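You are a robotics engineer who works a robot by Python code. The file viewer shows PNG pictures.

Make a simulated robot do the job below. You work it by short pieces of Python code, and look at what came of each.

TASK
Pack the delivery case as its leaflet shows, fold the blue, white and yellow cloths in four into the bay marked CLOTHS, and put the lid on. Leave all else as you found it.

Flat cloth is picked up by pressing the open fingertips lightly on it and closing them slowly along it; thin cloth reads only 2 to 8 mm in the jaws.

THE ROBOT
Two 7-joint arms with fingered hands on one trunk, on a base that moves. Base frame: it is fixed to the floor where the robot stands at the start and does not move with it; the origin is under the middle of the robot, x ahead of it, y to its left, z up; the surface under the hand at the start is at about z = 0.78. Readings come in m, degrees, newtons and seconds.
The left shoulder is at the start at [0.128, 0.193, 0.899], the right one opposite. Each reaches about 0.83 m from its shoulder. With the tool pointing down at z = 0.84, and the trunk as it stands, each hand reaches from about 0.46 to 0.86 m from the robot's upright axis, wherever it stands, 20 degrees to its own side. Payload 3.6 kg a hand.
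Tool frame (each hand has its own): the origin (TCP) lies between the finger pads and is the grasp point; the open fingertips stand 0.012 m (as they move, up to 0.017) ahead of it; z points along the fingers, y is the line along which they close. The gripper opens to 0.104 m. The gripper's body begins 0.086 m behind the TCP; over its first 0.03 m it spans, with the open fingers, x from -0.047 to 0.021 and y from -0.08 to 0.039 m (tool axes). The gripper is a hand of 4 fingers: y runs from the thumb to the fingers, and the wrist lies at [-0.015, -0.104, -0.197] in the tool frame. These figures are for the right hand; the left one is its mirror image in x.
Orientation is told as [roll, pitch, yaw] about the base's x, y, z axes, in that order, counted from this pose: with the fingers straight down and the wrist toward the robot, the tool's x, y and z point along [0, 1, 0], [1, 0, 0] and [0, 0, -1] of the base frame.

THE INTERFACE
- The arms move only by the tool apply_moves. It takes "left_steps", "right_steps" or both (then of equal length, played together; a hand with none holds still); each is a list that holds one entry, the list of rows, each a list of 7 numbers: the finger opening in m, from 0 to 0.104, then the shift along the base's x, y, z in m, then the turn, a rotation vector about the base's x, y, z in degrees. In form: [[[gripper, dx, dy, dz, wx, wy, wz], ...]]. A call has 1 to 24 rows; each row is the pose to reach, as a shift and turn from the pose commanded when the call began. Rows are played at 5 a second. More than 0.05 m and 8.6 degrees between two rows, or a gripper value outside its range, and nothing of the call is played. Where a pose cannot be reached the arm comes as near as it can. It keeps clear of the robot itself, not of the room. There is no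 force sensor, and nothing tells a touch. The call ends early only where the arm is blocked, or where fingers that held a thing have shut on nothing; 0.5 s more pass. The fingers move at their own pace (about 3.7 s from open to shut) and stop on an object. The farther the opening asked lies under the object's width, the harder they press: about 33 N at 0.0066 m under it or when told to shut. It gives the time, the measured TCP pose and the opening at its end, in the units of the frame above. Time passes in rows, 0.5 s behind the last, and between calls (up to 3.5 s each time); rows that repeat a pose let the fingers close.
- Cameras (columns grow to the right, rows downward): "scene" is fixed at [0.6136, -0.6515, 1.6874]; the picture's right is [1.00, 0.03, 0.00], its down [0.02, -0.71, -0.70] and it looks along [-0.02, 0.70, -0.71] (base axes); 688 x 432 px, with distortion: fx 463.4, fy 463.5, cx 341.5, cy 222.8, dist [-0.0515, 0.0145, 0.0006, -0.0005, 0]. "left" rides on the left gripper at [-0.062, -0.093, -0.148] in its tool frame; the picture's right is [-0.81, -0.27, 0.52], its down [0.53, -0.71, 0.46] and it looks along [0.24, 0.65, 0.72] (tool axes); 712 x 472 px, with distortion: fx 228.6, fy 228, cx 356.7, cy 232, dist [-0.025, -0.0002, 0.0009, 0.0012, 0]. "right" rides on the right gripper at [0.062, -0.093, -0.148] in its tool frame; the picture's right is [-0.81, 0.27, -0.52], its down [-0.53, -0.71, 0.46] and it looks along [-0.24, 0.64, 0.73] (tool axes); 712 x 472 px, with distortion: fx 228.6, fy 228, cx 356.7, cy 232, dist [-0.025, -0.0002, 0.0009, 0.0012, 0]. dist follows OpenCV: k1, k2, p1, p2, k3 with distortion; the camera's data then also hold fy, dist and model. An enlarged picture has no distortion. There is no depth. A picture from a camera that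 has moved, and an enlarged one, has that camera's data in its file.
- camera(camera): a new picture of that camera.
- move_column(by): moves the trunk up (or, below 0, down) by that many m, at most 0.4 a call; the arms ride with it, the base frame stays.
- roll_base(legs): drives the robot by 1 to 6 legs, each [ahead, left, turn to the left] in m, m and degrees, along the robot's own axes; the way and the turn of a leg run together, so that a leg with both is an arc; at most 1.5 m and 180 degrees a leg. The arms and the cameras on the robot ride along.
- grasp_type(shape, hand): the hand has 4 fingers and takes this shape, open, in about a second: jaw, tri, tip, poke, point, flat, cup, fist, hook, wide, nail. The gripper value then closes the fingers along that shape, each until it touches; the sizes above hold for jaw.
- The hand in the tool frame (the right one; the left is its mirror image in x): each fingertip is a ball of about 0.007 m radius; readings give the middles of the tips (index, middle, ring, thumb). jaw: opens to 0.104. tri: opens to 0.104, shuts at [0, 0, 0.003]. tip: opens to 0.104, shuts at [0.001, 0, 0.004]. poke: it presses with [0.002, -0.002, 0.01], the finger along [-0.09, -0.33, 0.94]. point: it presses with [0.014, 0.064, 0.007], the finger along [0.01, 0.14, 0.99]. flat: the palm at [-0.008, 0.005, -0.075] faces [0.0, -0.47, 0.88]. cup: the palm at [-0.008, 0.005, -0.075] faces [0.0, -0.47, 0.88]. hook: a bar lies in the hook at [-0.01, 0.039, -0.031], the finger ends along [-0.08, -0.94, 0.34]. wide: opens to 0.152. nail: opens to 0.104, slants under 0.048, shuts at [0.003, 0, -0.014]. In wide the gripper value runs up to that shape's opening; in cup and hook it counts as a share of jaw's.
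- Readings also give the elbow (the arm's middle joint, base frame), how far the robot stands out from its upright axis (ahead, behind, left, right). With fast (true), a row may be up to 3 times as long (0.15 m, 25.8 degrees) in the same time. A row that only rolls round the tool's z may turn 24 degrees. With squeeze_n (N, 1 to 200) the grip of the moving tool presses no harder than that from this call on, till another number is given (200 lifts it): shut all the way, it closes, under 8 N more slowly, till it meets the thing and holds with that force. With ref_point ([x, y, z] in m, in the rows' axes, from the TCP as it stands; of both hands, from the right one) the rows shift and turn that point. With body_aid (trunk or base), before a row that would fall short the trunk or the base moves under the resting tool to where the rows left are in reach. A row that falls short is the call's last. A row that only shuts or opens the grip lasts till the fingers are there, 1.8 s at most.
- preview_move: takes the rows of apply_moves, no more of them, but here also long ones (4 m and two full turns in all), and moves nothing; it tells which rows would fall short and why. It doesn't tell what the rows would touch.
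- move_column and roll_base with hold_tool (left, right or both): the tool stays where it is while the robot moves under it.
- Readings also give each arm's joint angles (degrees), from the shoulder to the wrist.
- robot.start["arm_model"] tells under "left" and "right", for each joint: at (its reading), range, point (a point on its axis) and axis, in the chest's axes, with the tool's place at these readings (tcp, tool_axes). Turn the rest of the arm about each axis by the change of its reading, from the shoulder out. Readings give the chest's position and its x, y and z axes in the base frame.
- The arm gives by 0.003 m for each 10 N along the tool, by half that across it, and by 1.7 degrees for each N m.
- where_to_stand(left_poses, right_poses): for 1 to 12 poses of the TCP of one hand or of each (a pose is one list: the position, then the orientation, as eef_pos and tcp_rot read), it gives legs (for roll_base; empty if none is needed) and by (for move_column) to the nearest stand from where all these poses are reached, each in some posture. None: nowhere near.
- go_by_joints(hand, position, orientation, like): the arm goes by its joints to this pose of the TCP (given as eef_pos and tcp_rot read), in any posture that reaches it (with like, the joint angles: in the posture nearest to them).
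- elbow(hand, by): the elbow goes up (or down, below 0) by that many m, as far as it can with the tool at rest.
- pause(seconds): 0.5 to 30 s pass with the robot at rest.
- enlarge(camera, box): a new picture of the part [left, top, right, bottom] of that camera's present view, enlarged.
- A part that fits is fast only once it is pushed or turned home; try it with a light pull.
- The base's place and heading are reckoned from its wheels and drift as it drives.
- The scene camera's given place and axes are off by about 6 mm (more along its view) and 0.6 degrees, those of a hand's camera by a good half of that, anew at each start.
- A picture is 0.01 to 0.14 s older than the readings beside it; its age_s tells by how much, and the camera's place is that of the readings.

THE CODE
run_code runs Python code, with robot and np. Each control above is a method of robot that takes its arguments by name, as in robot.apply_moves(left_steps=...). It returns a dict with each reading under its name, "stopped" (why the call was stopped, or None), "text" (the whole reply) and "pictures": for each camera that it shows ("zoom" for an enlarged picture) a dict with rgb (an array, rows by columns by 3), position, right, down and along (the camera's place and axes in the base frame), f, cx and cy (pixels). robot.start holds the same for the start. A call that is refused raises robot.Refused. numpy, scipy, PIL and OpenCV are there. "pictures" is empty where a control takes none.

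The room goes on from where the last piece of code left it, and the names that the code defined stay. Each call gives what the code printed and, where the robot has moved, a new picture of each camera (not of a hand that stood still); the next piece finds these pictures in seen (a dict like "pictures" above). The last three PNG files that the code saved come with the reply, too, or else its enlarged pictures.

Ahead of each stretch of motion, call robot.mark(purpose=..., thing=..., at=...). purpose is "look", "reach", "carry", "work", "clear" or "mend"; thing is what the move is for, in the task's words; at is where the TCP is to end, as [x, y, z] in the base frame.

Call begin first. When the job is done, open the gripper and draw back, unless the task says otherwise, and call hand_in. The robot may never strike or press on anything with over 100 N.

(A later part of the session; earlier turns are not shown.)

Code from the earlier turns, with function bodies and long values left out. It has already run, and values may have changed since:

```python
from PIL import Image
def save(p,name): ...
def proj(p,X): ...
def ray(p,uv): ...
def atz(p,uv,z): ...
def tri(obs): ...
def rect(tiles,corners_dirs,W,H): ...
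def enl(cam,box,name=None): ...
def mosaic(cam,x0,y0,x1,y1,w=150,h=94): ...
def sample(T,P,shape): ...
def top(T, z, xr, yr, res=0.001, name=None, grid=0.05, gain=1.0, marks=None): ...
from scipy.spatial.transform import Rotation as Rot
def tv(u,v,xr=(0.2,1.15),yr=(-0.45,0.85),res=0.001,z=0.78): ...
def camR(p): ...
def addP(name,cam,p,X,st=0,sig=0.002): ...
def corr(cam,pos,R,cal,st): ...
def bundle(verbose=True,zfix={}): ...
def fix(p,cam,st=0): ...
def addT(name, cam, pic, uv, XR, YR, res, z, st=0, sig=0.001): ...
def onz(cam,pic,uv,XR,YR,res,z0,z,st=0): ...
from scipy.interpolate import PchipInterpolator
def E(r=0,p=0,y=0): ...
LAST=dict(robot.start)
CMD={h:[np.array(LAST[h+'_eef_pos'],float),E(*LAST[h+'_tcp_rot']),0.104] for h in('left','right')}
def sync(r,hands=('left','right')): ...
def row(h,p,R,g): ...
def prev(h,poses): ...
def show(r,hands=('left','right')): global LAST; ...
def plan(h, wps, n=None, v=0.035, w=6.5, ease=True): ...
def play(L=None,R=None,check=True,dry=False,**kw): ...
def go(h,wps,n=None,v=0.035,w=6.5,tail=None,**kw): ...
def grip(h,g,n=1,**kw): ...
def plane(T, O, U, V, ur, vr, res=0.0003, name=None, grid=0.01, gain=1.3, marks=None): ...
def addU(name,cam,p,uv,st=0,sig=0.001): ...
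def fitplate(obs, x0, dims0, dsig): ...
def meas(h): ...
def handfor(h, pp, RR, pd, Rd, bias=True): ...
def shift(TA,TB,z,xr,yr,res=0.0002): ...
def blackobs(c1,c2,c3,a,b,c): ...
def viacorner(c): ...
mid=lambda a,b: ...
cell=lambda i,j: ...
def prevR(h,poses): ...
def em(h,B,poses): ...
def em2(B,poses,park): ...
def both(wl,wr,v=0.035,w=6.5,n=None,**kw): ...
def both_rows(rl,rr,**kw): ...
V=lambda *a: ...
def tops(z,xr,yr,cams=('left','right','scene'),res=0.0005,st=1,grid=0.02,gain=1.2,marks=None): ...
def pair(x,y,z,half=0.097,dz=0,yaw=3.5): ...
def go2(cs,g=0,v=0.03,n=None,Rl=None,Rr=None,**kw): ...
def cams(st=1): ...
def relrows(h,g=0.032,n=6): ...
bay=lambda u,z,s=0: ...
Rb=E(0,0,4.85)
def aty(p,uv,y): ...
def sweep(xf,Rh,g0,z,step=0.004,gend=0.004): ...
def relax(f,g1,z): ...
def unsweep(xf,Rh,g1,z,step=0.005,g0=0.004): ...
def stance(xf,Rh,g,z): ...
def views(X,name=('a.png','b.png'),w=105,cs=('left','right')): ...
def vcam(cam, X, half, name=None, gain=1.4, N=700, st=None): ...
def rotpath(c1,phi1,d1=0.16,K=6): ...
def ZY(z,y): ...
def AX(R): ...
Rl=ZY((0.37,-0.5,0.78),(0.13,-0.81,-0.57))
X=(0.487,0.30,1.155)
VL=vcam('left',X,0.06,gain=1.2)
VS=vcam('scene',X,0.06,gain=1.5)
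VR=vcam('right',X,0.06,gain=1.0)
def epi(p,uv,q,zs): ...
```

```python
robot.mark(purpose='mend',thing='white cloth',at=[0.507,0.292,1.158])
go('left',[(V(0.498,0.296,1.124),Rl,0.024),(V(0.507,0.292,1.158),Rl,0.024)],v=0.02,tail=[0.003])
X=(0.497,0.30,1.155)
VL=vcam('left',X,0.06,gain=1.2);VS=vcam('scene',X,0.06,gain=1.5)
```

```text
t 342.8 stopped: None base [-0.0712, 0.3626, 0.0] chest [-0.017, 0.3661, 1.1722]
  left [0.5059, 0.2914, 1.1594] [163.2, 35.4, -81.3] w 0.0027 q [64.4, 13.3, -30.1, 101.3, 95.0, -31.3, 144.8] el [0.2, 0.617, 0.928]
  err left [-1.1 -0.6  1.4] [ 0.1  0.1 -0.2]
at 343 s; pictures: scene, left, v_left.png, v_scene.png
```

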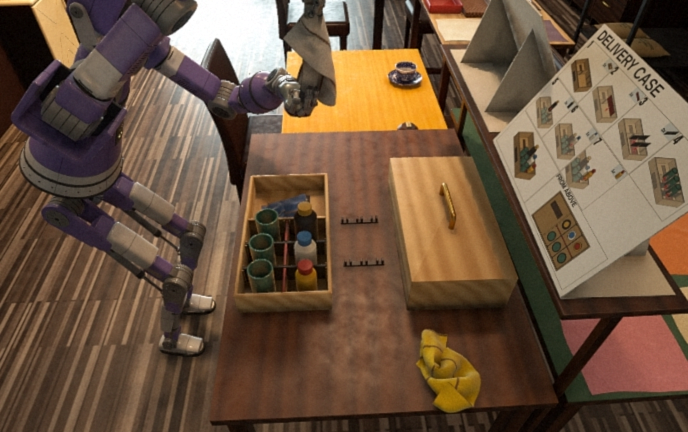

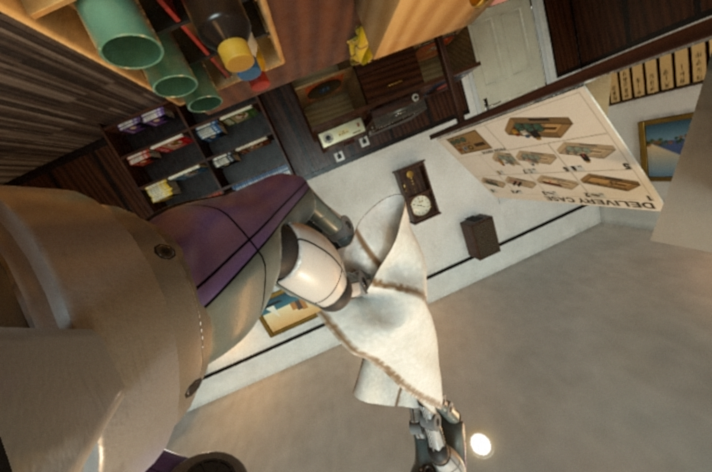

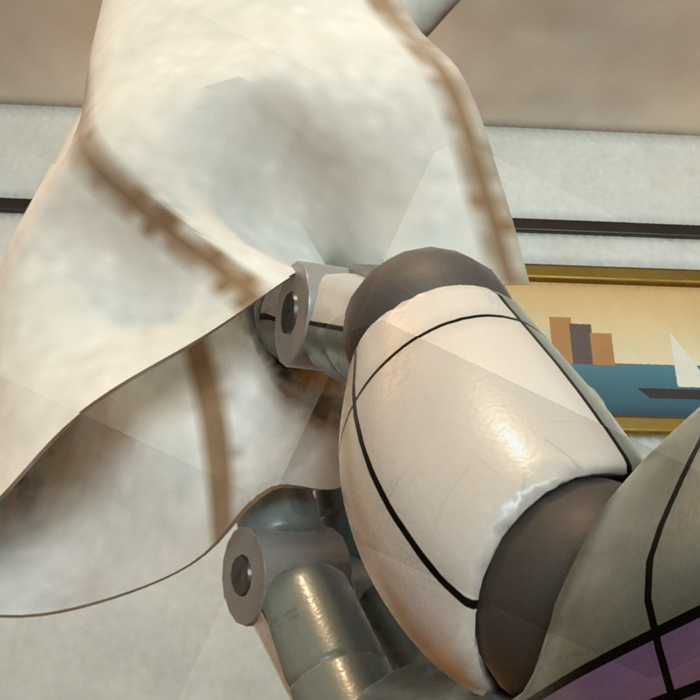

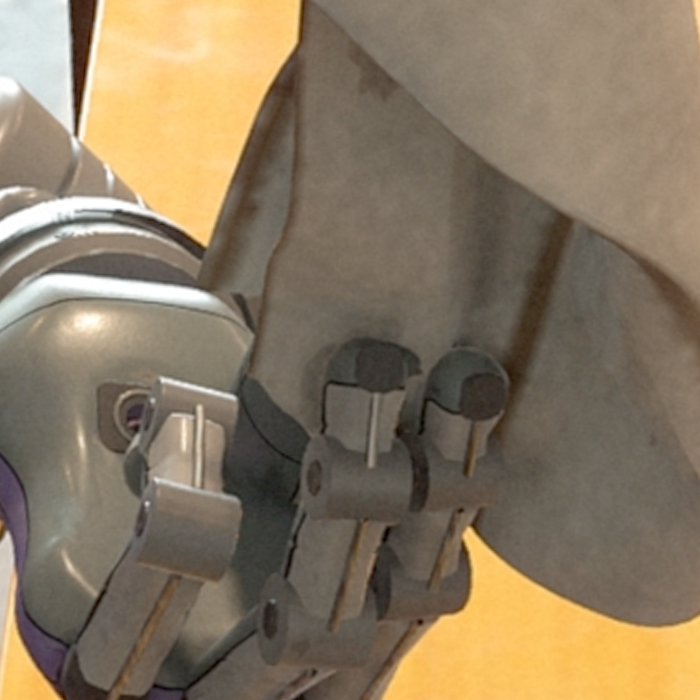

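```python
robot.mark(purpose='mend',thing='white cloth',at=[0.468,0.299,1.105])
go('left',[(V(0.488,0.291,1.163),Rl,0.003),(V(0.477,0.295,1.138),Rl,0.003),(V(0.468,0.299,1.105),Rl,0.003)],v=0.012)
X=(0.487,0.30,1.15)
VL=vcam('left',X,0.06,gain=1.2);VS=vcam('scene',X,0.06,gain=1.5)
```

```text
t 345.6 stopped: None base [-0.0712, 0.3626, 0.0] chest [-0.0169, 0.3661, 1.1722]
  left [0.4672, 0.2985, 1.1059] [163.2, 35.4, -81.3] w 0.0023 q [53.1, 15.0, -29.3, 107.1, 98.2, -30.9, 136.0] el [0.15, 0.626, 0.896]
  err left [-0.8 -0.5  0.9] [ 0.1  0.1 -0.2]
at 346 s; pictures: scene, left, v_left.png, v_scene.png
```

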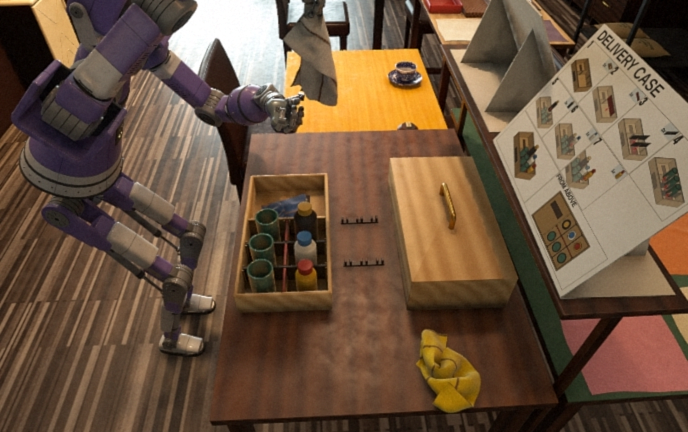

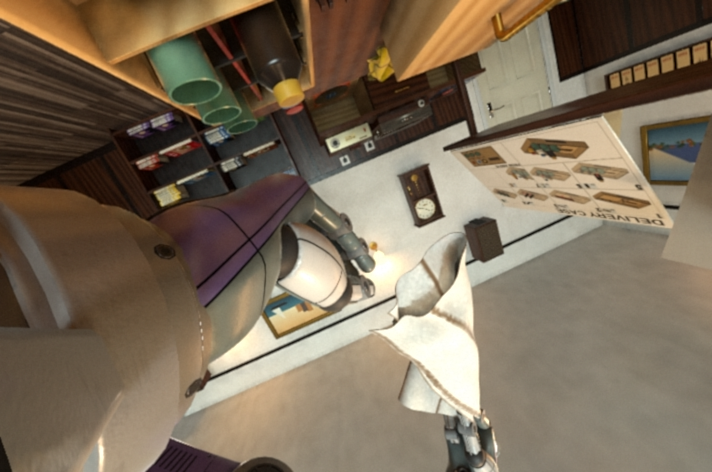

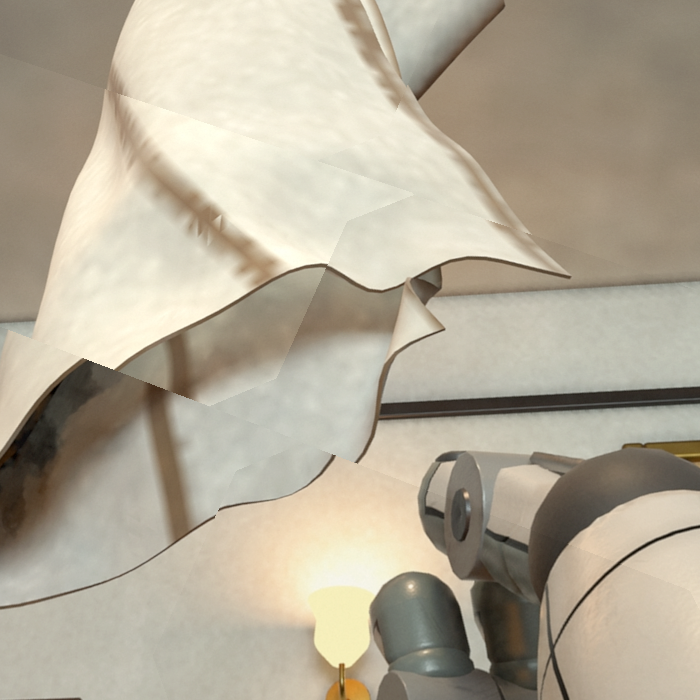

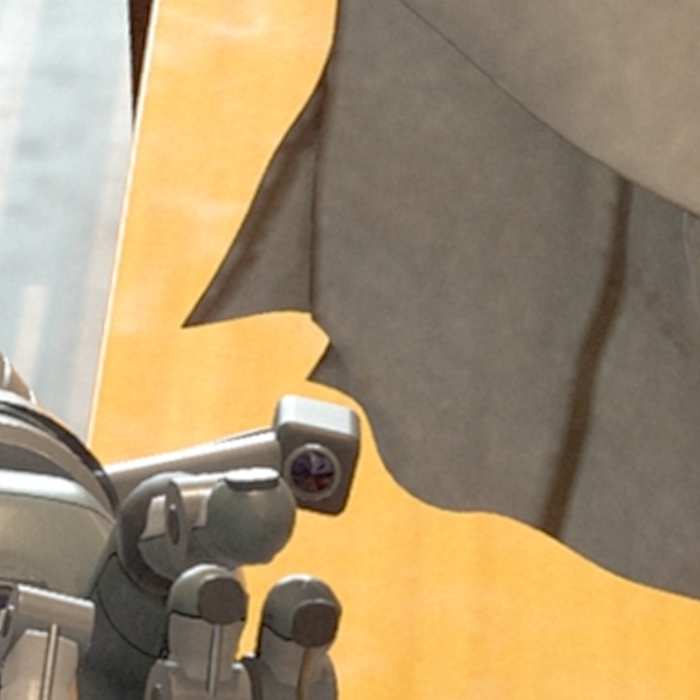

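```python
X=(0.515,0.305,1.14)
VL0=vcam('left',X,0.07,gain=1.2,name='a.png')
Rl=ZY((0.45,-0.36,0.82),(0.12,-0.88,-0.45));tx,ty,tz=AX(Rl);print(AX(Rl).round(2))
pM=V(0.526,0.304,1.151)
robot.mark(purpose='mend',thing='white cloth',at=list(map(float,pM-0.06*tz)))
go('left',[(pM-0.06*tz,Rl,0.066)],v=0.02,n=5)
VL=vcam('left',X,0.07,gain=1.2);VR=vcam('right',X,0.07,gain=1.0)
VS=vcam('scene',X,0.07,gain=1.5)
im=np.hstack([VL0['rgb'],VL['rgb']]);Image.fromarray(im).save('a.png')
im=np.hstack([VR['rgb'],VS['rgb']]);Image.fromarray(im).save('b.png')
import os
for f in('v_left.png','v_right.png','v_scene.png'): os.remove(f)
```

```text
[[-0.89 -0.3   0.35]
 [ 0.12 -0.88 -0.45]
 [ 0.45 -0.36  0.82]]
t 349.7 stopped: None base [-0.0712, 0.3626, 0.0] chest [-0.0169, 0.3661, 1.1717]
  left [0.4982, 0.3248, 1.1024] [156.7, 27.0, -82.4] w 0.0671 q [51.9, 11.8, -25.6, 101.3, 111.4, -29.3, 126.9] el [0.146, 0.611, 0.89]
  err left [-0.9 -0.8  0.5] [ 0.  -0.1 -0.2]
at 350 s; pictures: scene, left, a.png, b.png
```

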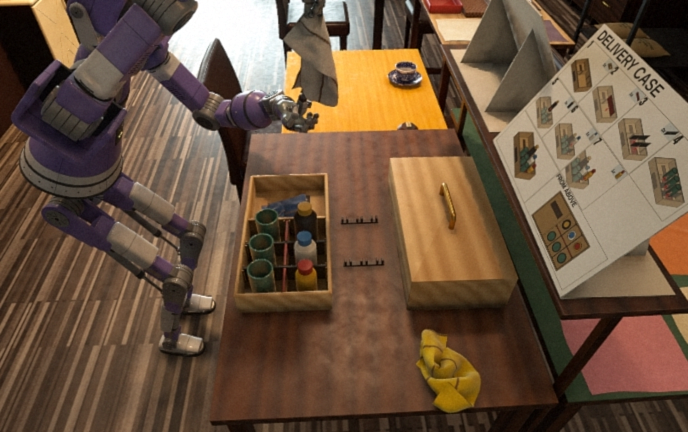

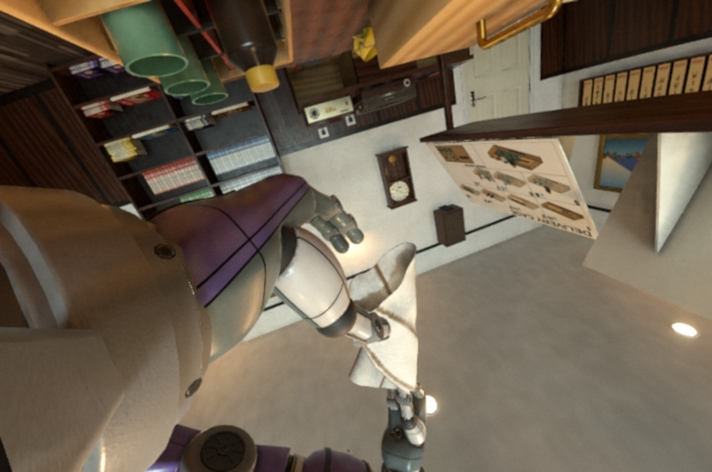

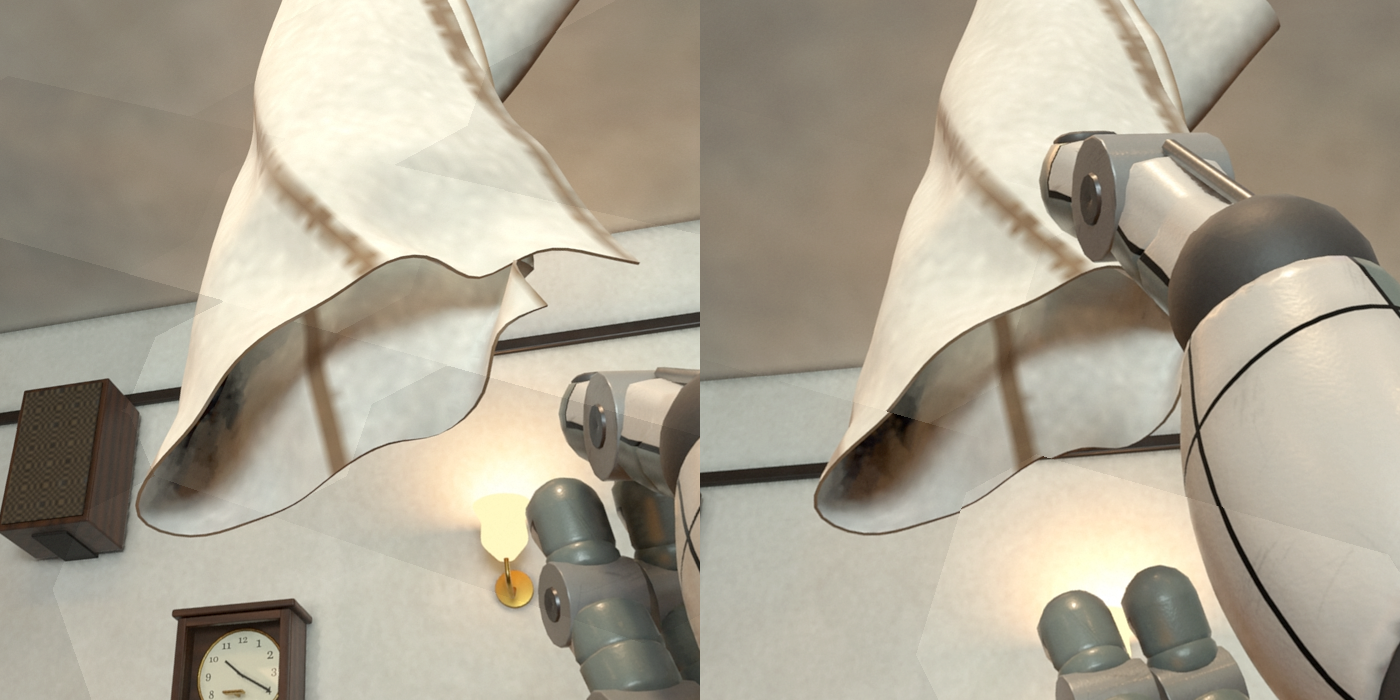

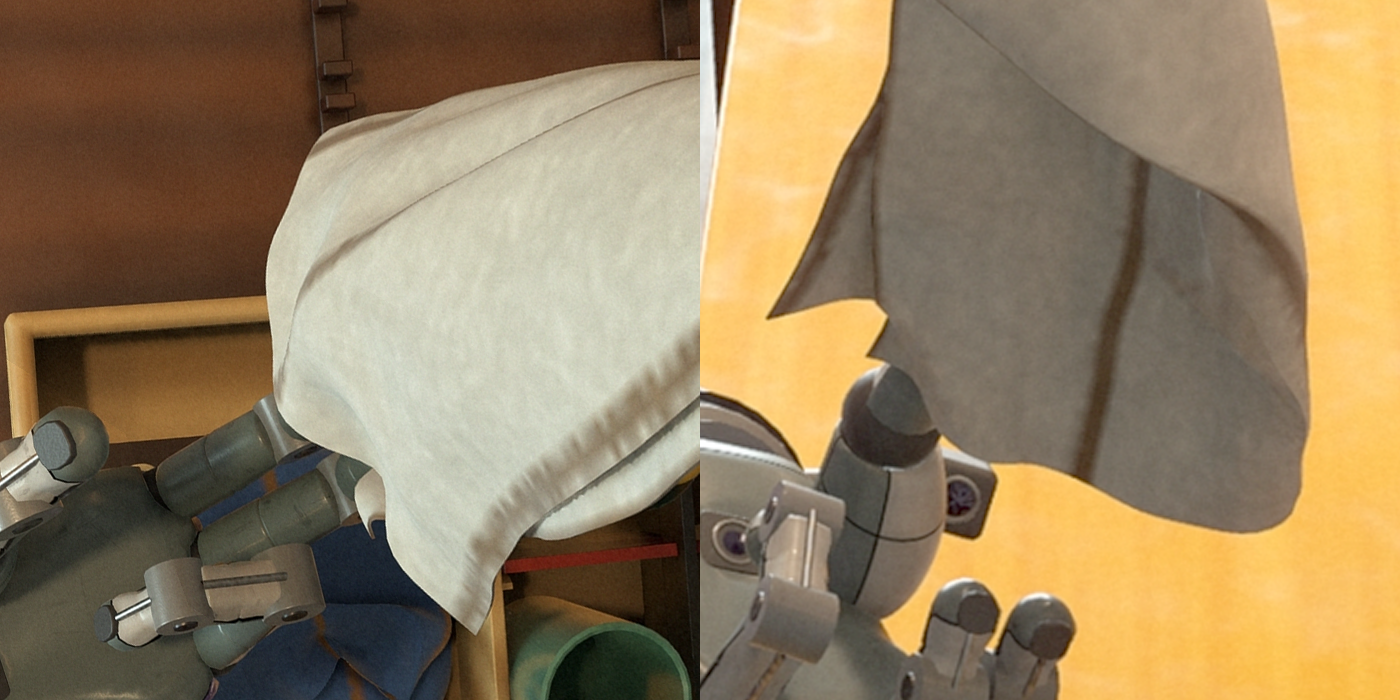

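```python
so,e=tri([(VL0,(368,272)),(VL,(372,274)),(VR,(278,390))]);print('outer stripe',so,e)
si,e=tri([(VL0,(338,471)),(VL,(325,462)),(VS,(383,480))]);print('inner stripe',si,e)
a_,e=tri([(VL0,(638,263)),(VR,(475,633)),(VS,(66,318))]);print('A',a_,e)
b_,e=tri([(VL0,(547,307)),(VR,(373,535)),(VS,(167,356))]);print('B',b_,e)
m_,e=tri([(VL0,(140,515)),(VL,(117,510)),(VS,(590,520)),(VR,(318,140))]);print('M2',m_,e)
for n,p in(('so',so),('si',si),('A',a_),('B',b_),('M2',m_)): print(n,(AX(Rl)@(p-pM)).round(4))
```

```text
outer stripe [0.5066 0.3203 1.1458] [0.0009, 0.0006, 0.0004]
inner stripe [0.523  0.2907 1.1209] [0.0004, 0.0021, 0.0021]
A [0.4596 0.2847 1.1583] [0.0034, 0.0009, 0.0028]
B [0.4774 0.3007 1.1413] [0.0029, 0.0005, 0.0025]
M2 [0.5614 0.3039 1.1084] [0.0034, 0.0013, 0.005, 0.0015]
so [ 0.0104 -0.0144 -0.0188]
si [-0.004   0.025  -0.0212]
A [ 0.0672  0.0058 -0.0169]
B [ 0.0406  0.0015 -0.0286]
M2 [-0.0464  0.0236 -0.0189]
at 350 s; pictures: none, as the robot has not moved
```

```python
pM2=pM+0.007*tx+0.003*ty-0.001*tz
robot.mark(purpose='mend',thing='white cloth',at=list(map(float,pM2)))
go('left',[(pM2,Rl,0.066)],v=0.02,tail=[0,0,0],squeeze_n=20)
VL=vcam('left',X,0.08,gain=1.2);VR=vcam('right',X,0.08,gain=1.0);VS=vcam('scene',X,0.08,gain=1.5)
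print(LAST['left_fingertips'])
```

```text
t 355.3 stopped: None base [-0.0712, 0.3626, 0.0] chest [-0.0169, 0.3661, 1.1718]
  left [0.5192, 0.2991, 1.1524] [156.7, 27.0, -82.3] w 0.0 q [62.2, 11.9, -31.5, 99.1, 105.3, -22.9, 138.3] el [0.192, 0.609, 0.919]
  err left [-0.5 -0.5  1.1] [ 0.  -0.1 -0.1]
[[-0.0088, 0.0006, 0.0036], [0.0098, 0.0022, 0.0037], [0.0246, -0.0049, -0.0631], [0.0011, -0.0088, 0.0039]]
at 355 s; pictures: scene, left, v_left.png, v_right.png, v_scene.png
```

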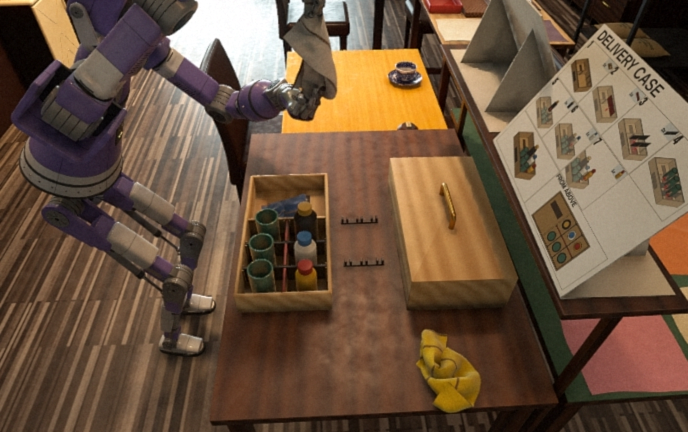

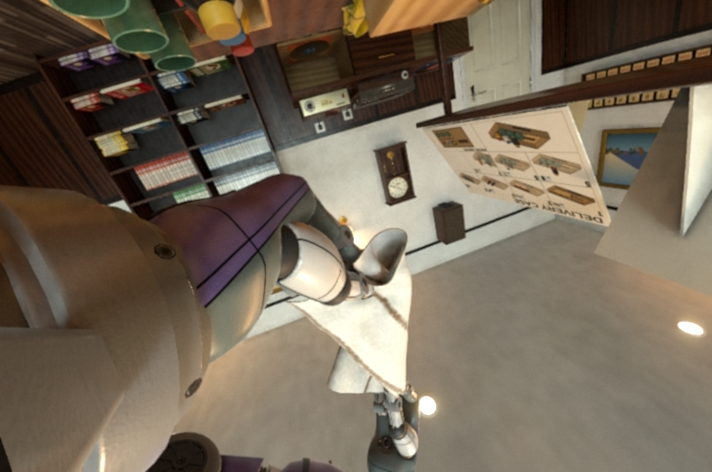

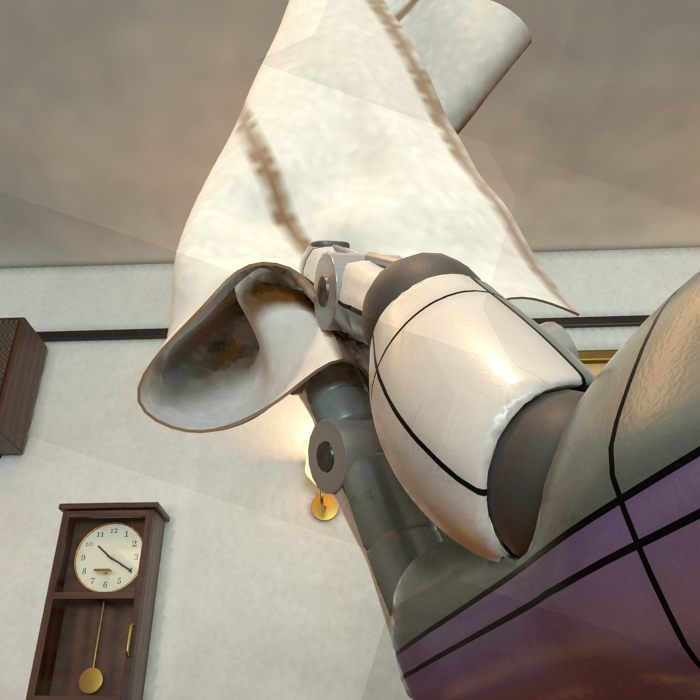

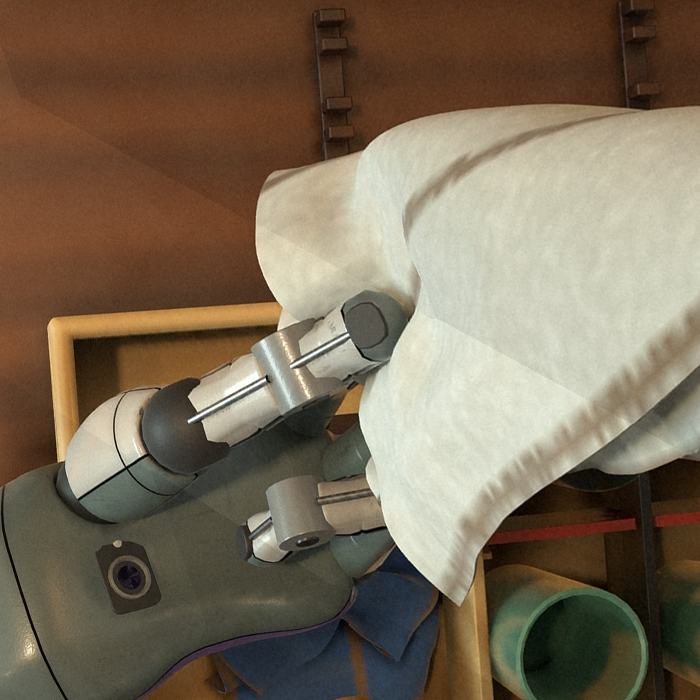

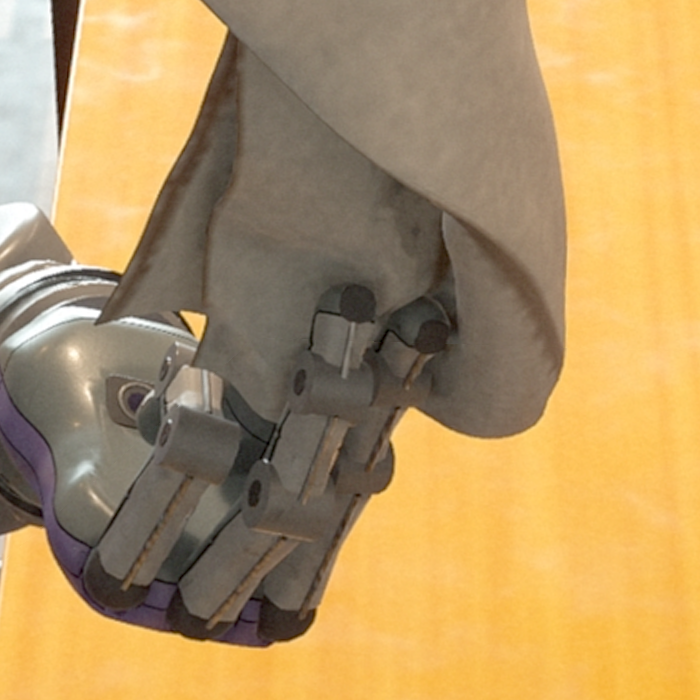

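```python
wl=[(V(0.51,0.385,1.185),ZY((0.3,-0.72,0.62),(0.4,-0.5,-0.77)),0),(V(0.50,0.43,1.24),ZY((0.1,-0.97,0.15),(0.8,0,-0.6)),0),(V(0.49,0.42,1.29),(-60,0,0),0)]
wr=[(V(0.52,0.255,1.315),(8,0,-42),0),(V(0.515,0.248,1.27),(25,0,-22),0),(V(0.50,0.255,1.21),(50,0,0),0)]
def syncplan(wl,wr,v=0.035,w=7):
    # common timing for both hands
    seg=[]
    for k in range(len(wl)):
        s=0
        for h,W in(('left',wl),('right',wr)):
            f=lambda e:e if isinstance(e,Rot) else E(*e)
            p0,R0=(CMD[h][0],CMD[h][1]) if k==0 else (W[k-1][0],f(W[k-1][1]))
            s=max(s,np.linalg.norm(W[k][0]-p0)/v,np.degrees((f(W[k][1])*R0.inv()).magnitude())/w,0.8)
        seg.append(s)
    t=np.r_[0,np.cumsum(seg)];N=int(np.ceil(t[-1]*1.2+1))
    from scipy.spatial.transform import RotationSpline
    while True:
        u=np.arange(1,N+1)/N;s=t[-1]*(0.45*u+0.55*(3*u*u-2*u**3));out={};ok=True
        for h,W in(('left',wl),('right',wr)):
            P=np.array([CMD[h][0]]+[x[0] for x in W]);Rs=Rot.concatenate([CMD[h][1]]+[f(x[1]) for x in W]);G=[CMD[h][2]]+[x[2] for x in W]
            fp=PchipInterpolator(t,P);fr=RotationSpline(t,Rs)
            out[h]=[(fp(x),fr(min(x,t[-1])),G[min(np.searchsorted(t,x-1e-9),len(G)-1)]) for x in s]
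            pp=[CMD[h]]+out[h]
            ok&=all(np.linalg.norm(b[0]-a[0])<0.049 and np.degrees((b[1]*a[1].inv()).magnitude())<8.4 for a,b in zip(pp,pp[1:]))
        if ok: return out['left'],out['right']
        N+=1
L,R=syncplan(wl,wr)
print([round(float(np.linalg.norm(a[0]-b[0])),3) for a,b in zip(L,R)])
play(L=L,R=R,dry=True)
```

```text
[0.19, 0.188, 0.186, 0.185, 0.185, 0.185, 0.185, 0.184, 0.183, 0.184, 0.185, 0.186, 0.186, 0.186, 0.184, 0.183, 0.182, 0.181, 0.181, 0.182, 0.182, 0.182, 0.183, 0.183, 0.184]
PREVIEW 25 every row is in reach
left fingertips at the last pose, as now bent (base frame): [[0.49, 0.411, 1.297], [0.491, 0.421, 1.281], [0.483, 0.487, 1.302], [0.481, 0.416, 1.288]]
right fingertips at the last pose, as now bent (base frame): [[0.502, 0.263, 1.215], [0.499, 0.25, 1.202], [0.496, 0.187, 1.234], [0.492, 0.258, 1.21]]
at 355 s; pictures: scene
```

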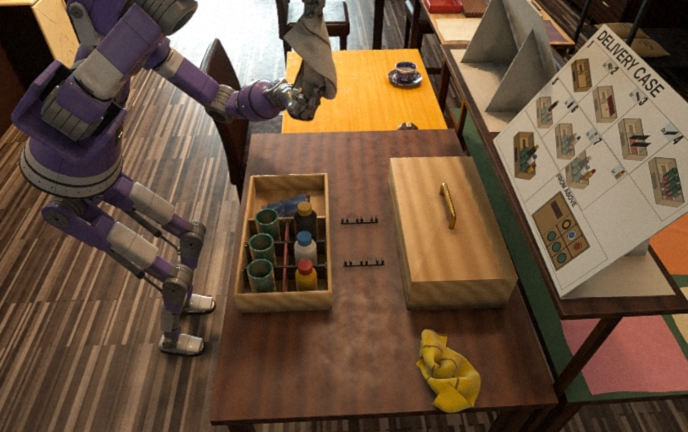

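```python
wl=[(V(0.525,0.385,1.185),ZY((0.25,-0.75,0.6),(0.1,-0.6,-0.8)),0),(V(0.53,0.43,1.26),ZY((0.0,-0.97,-0.22),(0.35,0.2,-0.9)),0)]
wr=[(V(0.51,0.255,1.315),(10,-18,-32),0),(V(0.50,0.25,1.225),(30,-45,0),0)]
L,R=syncplan(wl,wr)
print([round(float(np.linalg.norm(a[0]-b[0])),3) for a,b in zip(L,R)])
ok=play(L=L,R=R,dry=True)
if ok:
    robot.mark(purpose='mend',thing='white cloth',at=[0.53,0.43,1.26])
    play(L=L,R=R,check=False)
    X=(0.53,0.33,1.21)
    VL=vcam('left',X,0.13,gain=1.2);VR=vcam('right',X,0.13,gain=1.2);VS=vcam('scene',X,0.13,gain=1.5)
```

```text
[0.189, 0.187, 0.186, 0.186, 0.186, 0.184, 0.181, 0.179, 0.177, 0.176, 0.177, 0.178, 0.18, 0.182, 0.184, 0.186]
PREVIEW 16 every row is in reach
left fingertips at the last pose, as now bent (base frame): [[0.538, 0.425, 1.262], [0.521, 0.427, 1.255], [0.504, 0.493, 1.272], [0.525, 0.424, 1.267]]
right fingertips at the last pose, as now bent (base frame): [[0.501, 0.259, 1.228], [0.505, 0.243, 1.22], [0.466, 0.194, 1.254], [0.496, 0.253, 1.218]]
t 359.1 stopped: None base [-0.0712, 0.3626, 0.0] chest [-0.017, 0.366, 1.172]
  left [0.5289, 0.429, 1.2619] [-56.6, 65.6, 30.7] w 0.0 q [122.8, 28.3, -45.0, 66.3, 97.6, -97.6, 121.6] el [0.282, 0.689, 1.204]
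  right [0.5011, 0.2484, 1.2256] [30.2, -45.3, -0.2] w 0.0 q [131.8, 65.2, -83.9, 125.0, -145.9, 40.9, -91.0] el [0.154, -0.097, 1.202]
  err left [-1.1 -1.   1.9] [ 0.4  0.  -0.3]
  err right [ 1.1 -1.6  0.6] [ 0.1 -0.3 -0.1]
at 359 s; pictures: scene, right, left, v_left.png, v_right.png, v_scene.png
```

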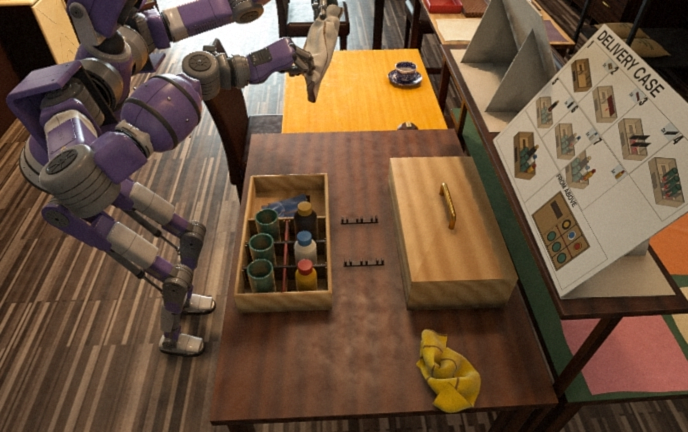

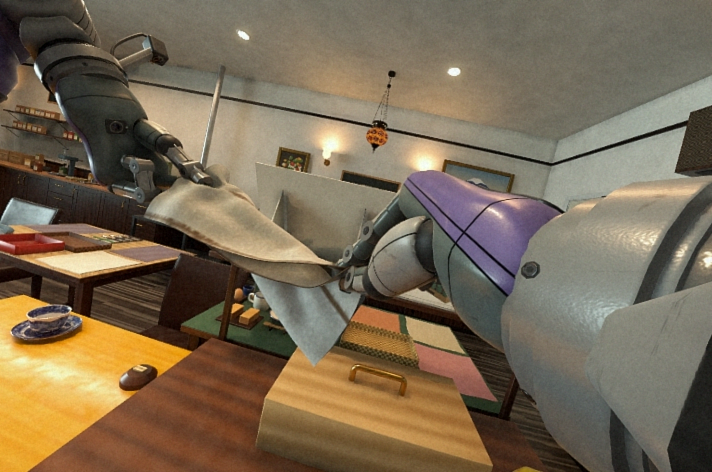

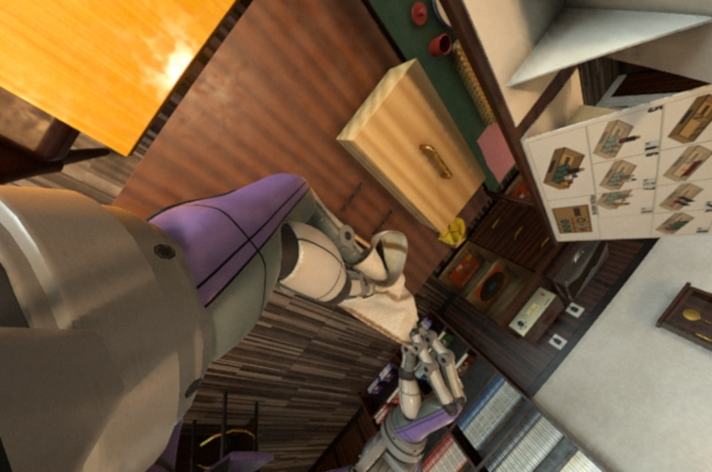

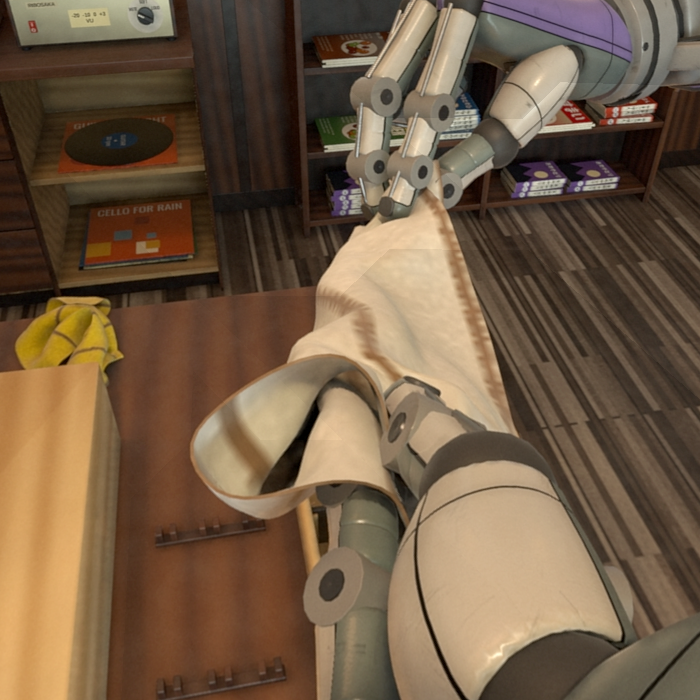

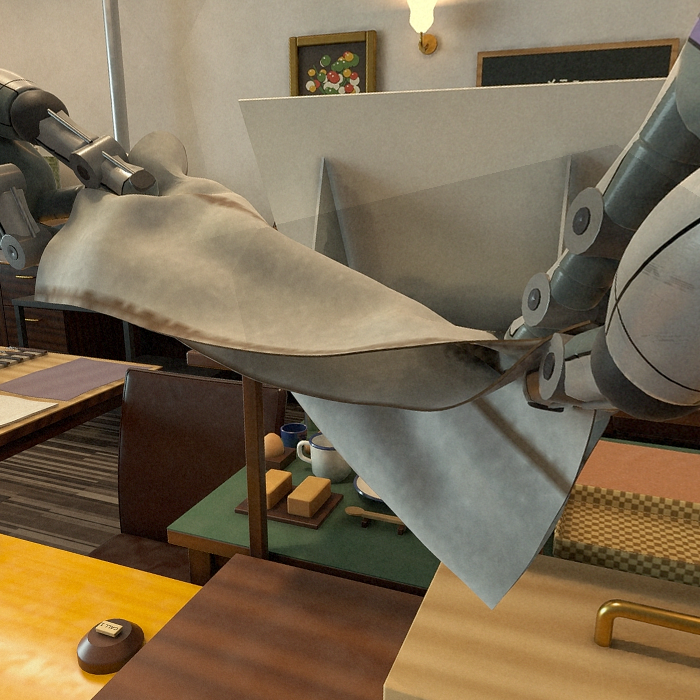

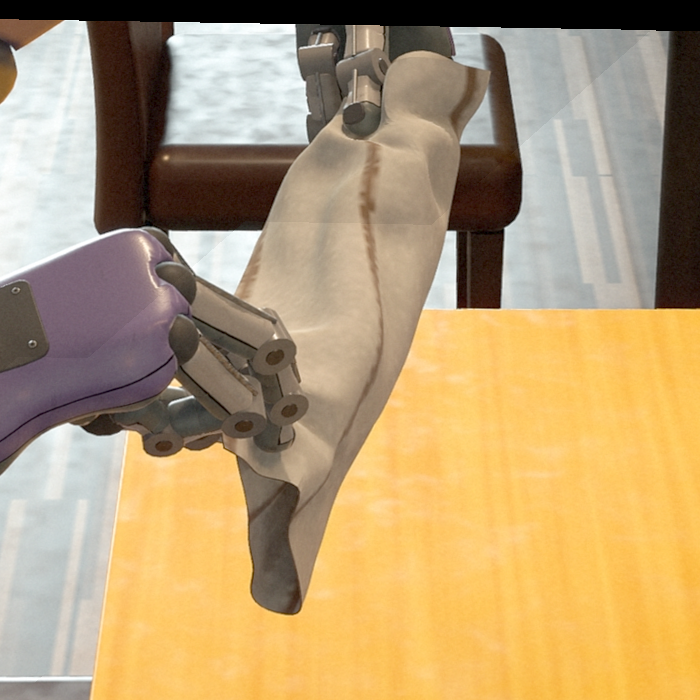

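```python
robot.mark(purpose='mend',thing='white cloth',at=[0.42,0.29,1.13])
grip('right',0.035)
wl=[(V(0.52,0.43,1.255),ZY((0.0,-0.80,-0.6),(0.45,0.5,-0.7)),0),(V(0.47,0.37,1.20),(-22,8,-8),0),(V(0.42,0.29,1.13),Rb,0)]
wr=[(V(0.47,0.17,1.235),(28,-38,0),0.04),(V(0.46,0.06,1.16),(25,-15,0),0.04),(V(0.46,0.01,1.08),(30,0,0),0.04)]
L,R=syncplan(wl,wr,v=0.03,w=6.5)
play(L=L,R=R)
robot.pause(seconds=0.5) if False else None
X=(0.42,0.29,1.02)
VL=vcam('left',X,0.13,gain=1.2);VR=vcam('right',X,0.14,gain=1.4);VS=vcam('scene',X,0.14,gain=1.5)
```

```text
t 360.3 stopped: None base [-0.0712, 0.3626, 0.0] chest [-0.0169, 0.3662, 1.172]
  right [0.5013, 0.2486, 1.2256] [30.2, -45.2, -0.3] w 0.0359 q [131.9, 65.1, -83.9, 125.0, -145.7, 40.9, -91.1] el [0.154, -0.097, 1.202]
  err right [ 1.3 -1.4  0.6] [ 0.1 -0.2 -0.2]
t 365.7 stopped: None base [-0.0712, 0.3627, 0.0] chest [-0.0169, 0.3665, 1.1724]
  left [0.4193, 0.2896, 1.1312] [0.1, -0.1, 5.1] w 0.0 q [140.2, 8.9, -83.1, 96.9, 75.2, -99.1, 90.1] el [0.289, 0.579, 1.281]
  right [0.461, 0.0088, 1.0804] [30.0, -0.2, -0.2] w 0.0398 q [132.6, 81.5, -91.4, 92.7, -69.2, 59.4, -161.2] el [0.075, -0.13, 1.18]
  err left [-0.7 -0.4  1.2] [ 0.1 -0.1  0.3]
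  err right [ 1.  -1.2  0.4] [-0.  -0.2 -0.2]
at 367 s; pictures: scene, right, left, v_left.png, v_right.png, v_scene.png
```

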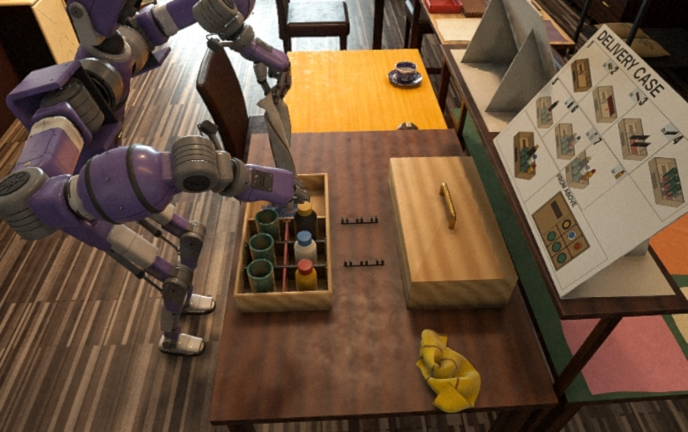

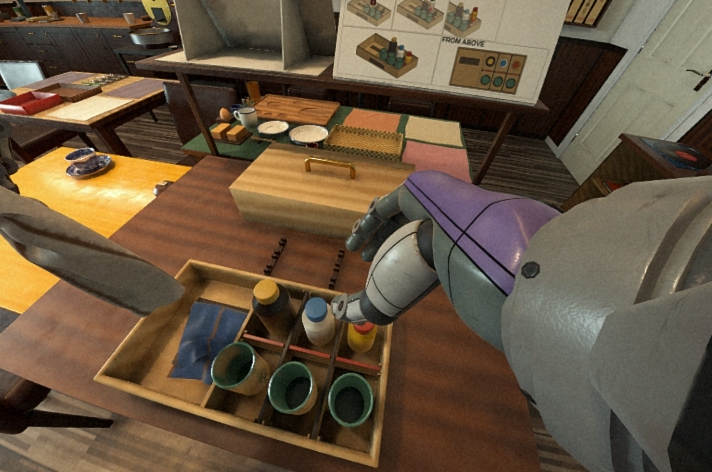

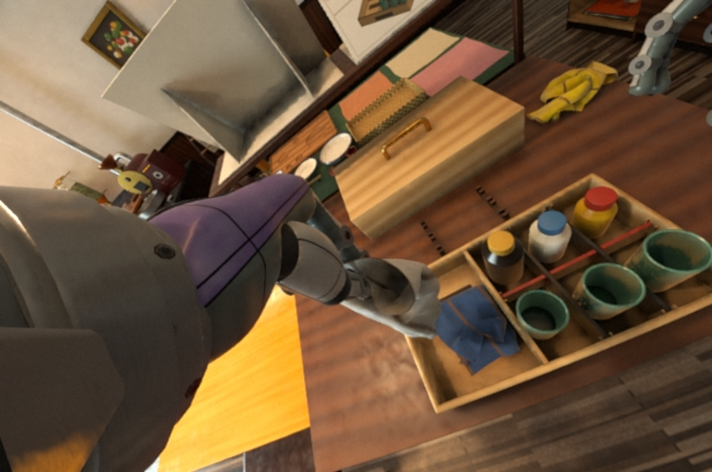

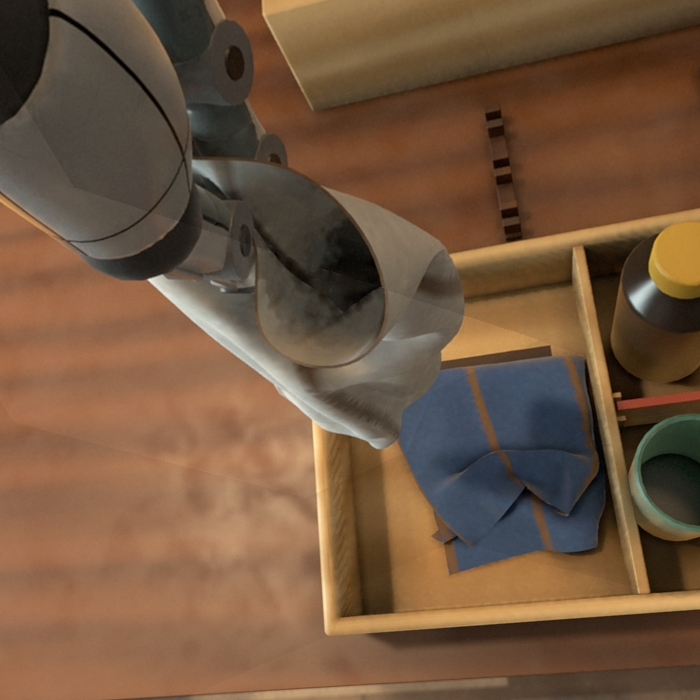

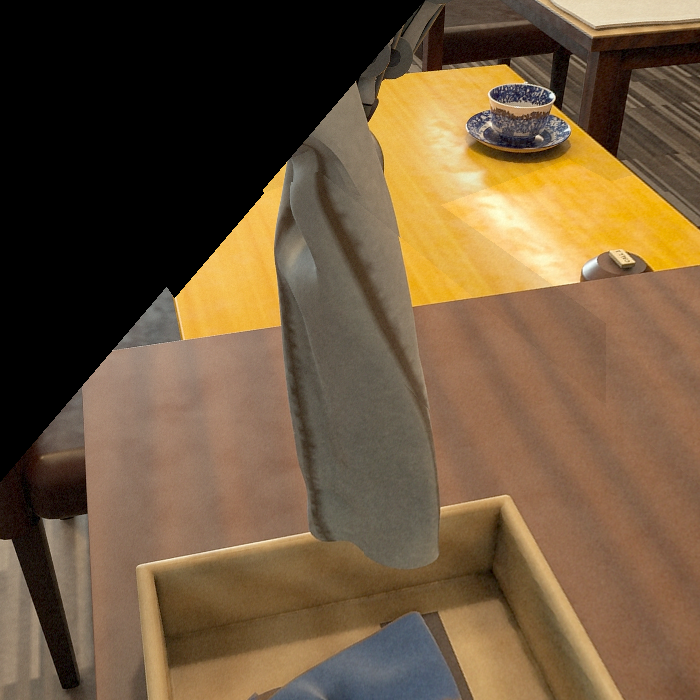

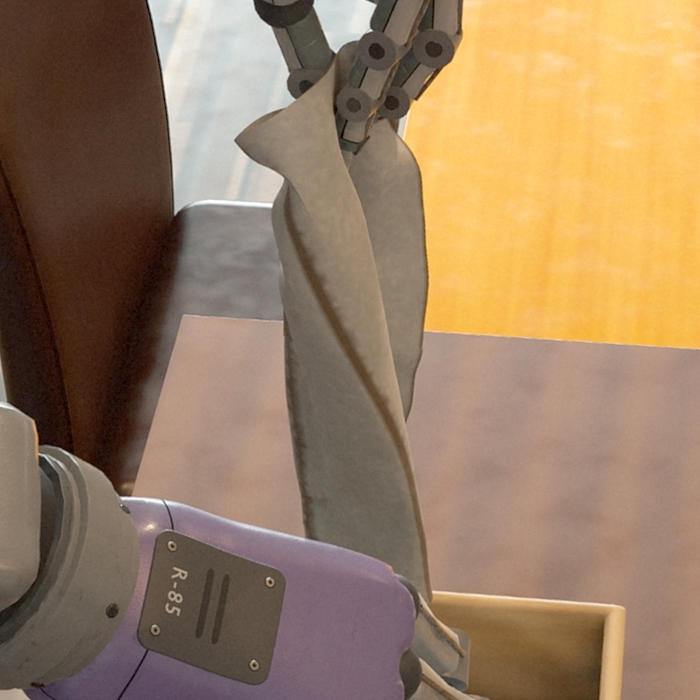

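```python
Rp=lambda p,yaw=4.85,ro=0:E(0,0,yaw)*E(ro,p,0)
wl=[(V(0.52,0.285,1.10),Rp(-75),0)]
x=plan('left',wl,None,0.03,6.5)
if play(L=x,dry=True):
    robot.mark(purpose='mend',thing='white cloth',at=[0.52,0.285,1.10])
    play(L=x,check=False)
    X=(0.54,0.29,1.0)
    VL=vcam('left',X,0.13,gain=1.2);VR=vcam('right',X,0.14,gain=1.4);VS=vcam('scene',X,0.14,gain=1.5)
```

```text
PREVIEW 15 every row is in reach
left fingertips at the last pose, as now bent (base frame): [[0.523, 0.276, 1.099], [0.522, 0.293, 1.101], [0.452, 0.304, 1.114], [0.521, 0.285, 1.091]]
t 371.2 stopped: None base [-0.0712, 0.3627, 0.0] chest [-0.0169, 0.3661, 1.172]
  left [0.5186, 0.2838, 1.1009] [-0.2, -75.4, 5.4] w 0.0 q [130.6, -2.9, -123.0, 101.3, -5.1, -113.3, 119.8] el [0.307, 0.519, 1.211]
  err left [-1.4 -1.2  0.9] [-0.  -0.4  0.4]
at 372 s; pictures: scene, left, v_left.png, v_right.png, v_scene.png
```

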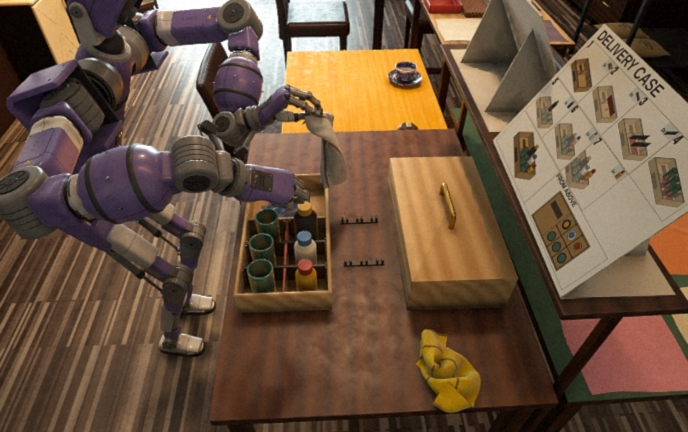

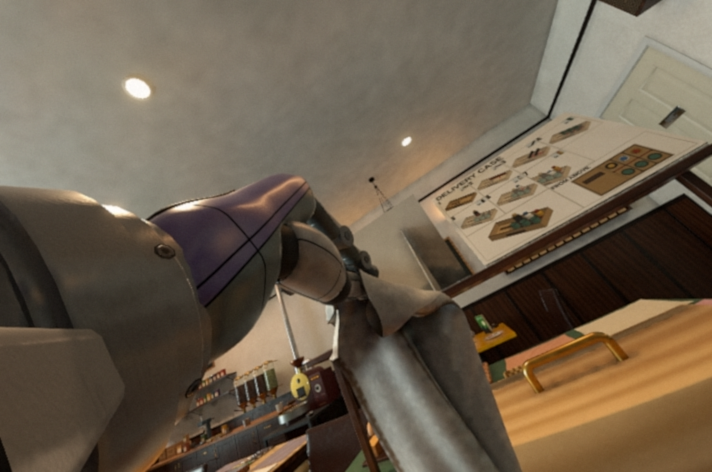

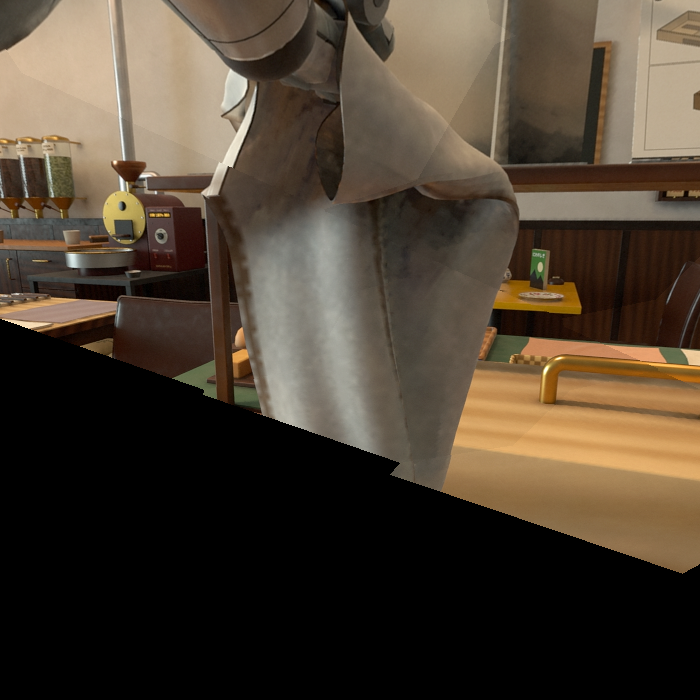

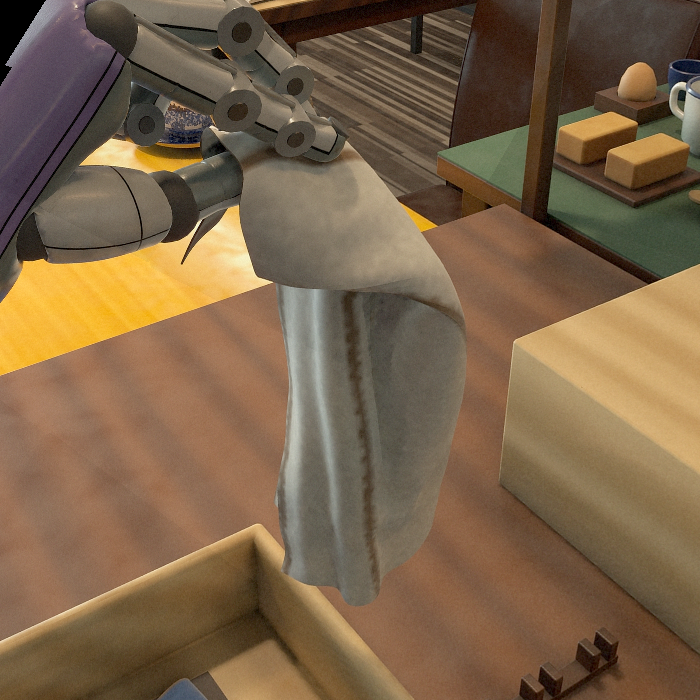

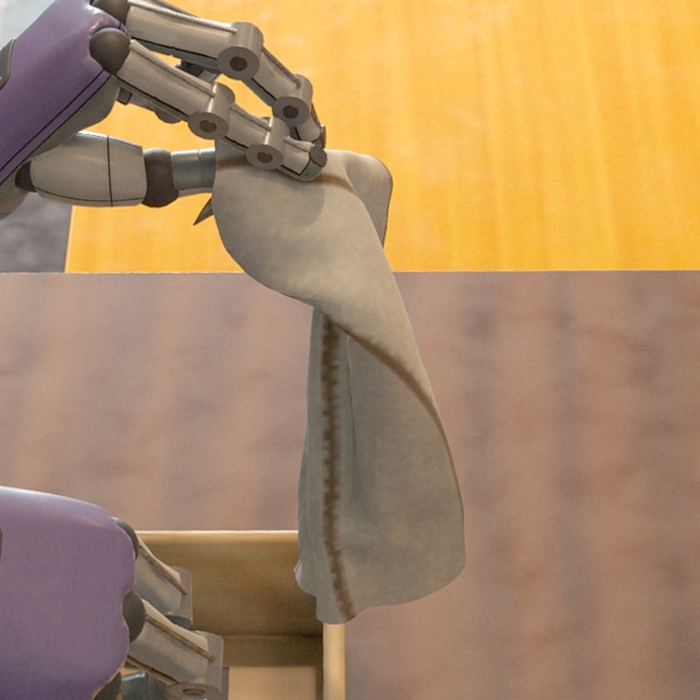

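```python
X=(0.54,0.29,0.93)
VR=vcam('right',X,0.07,gain=1.5);VS=vcam('scene',X,0.07,gain=1.5)
print(VR['position'])
```

```text
[ 0.36632834 -0.0104546   1.23899978]
at 372 s; pictures: v_right.png, v_scene.png
```

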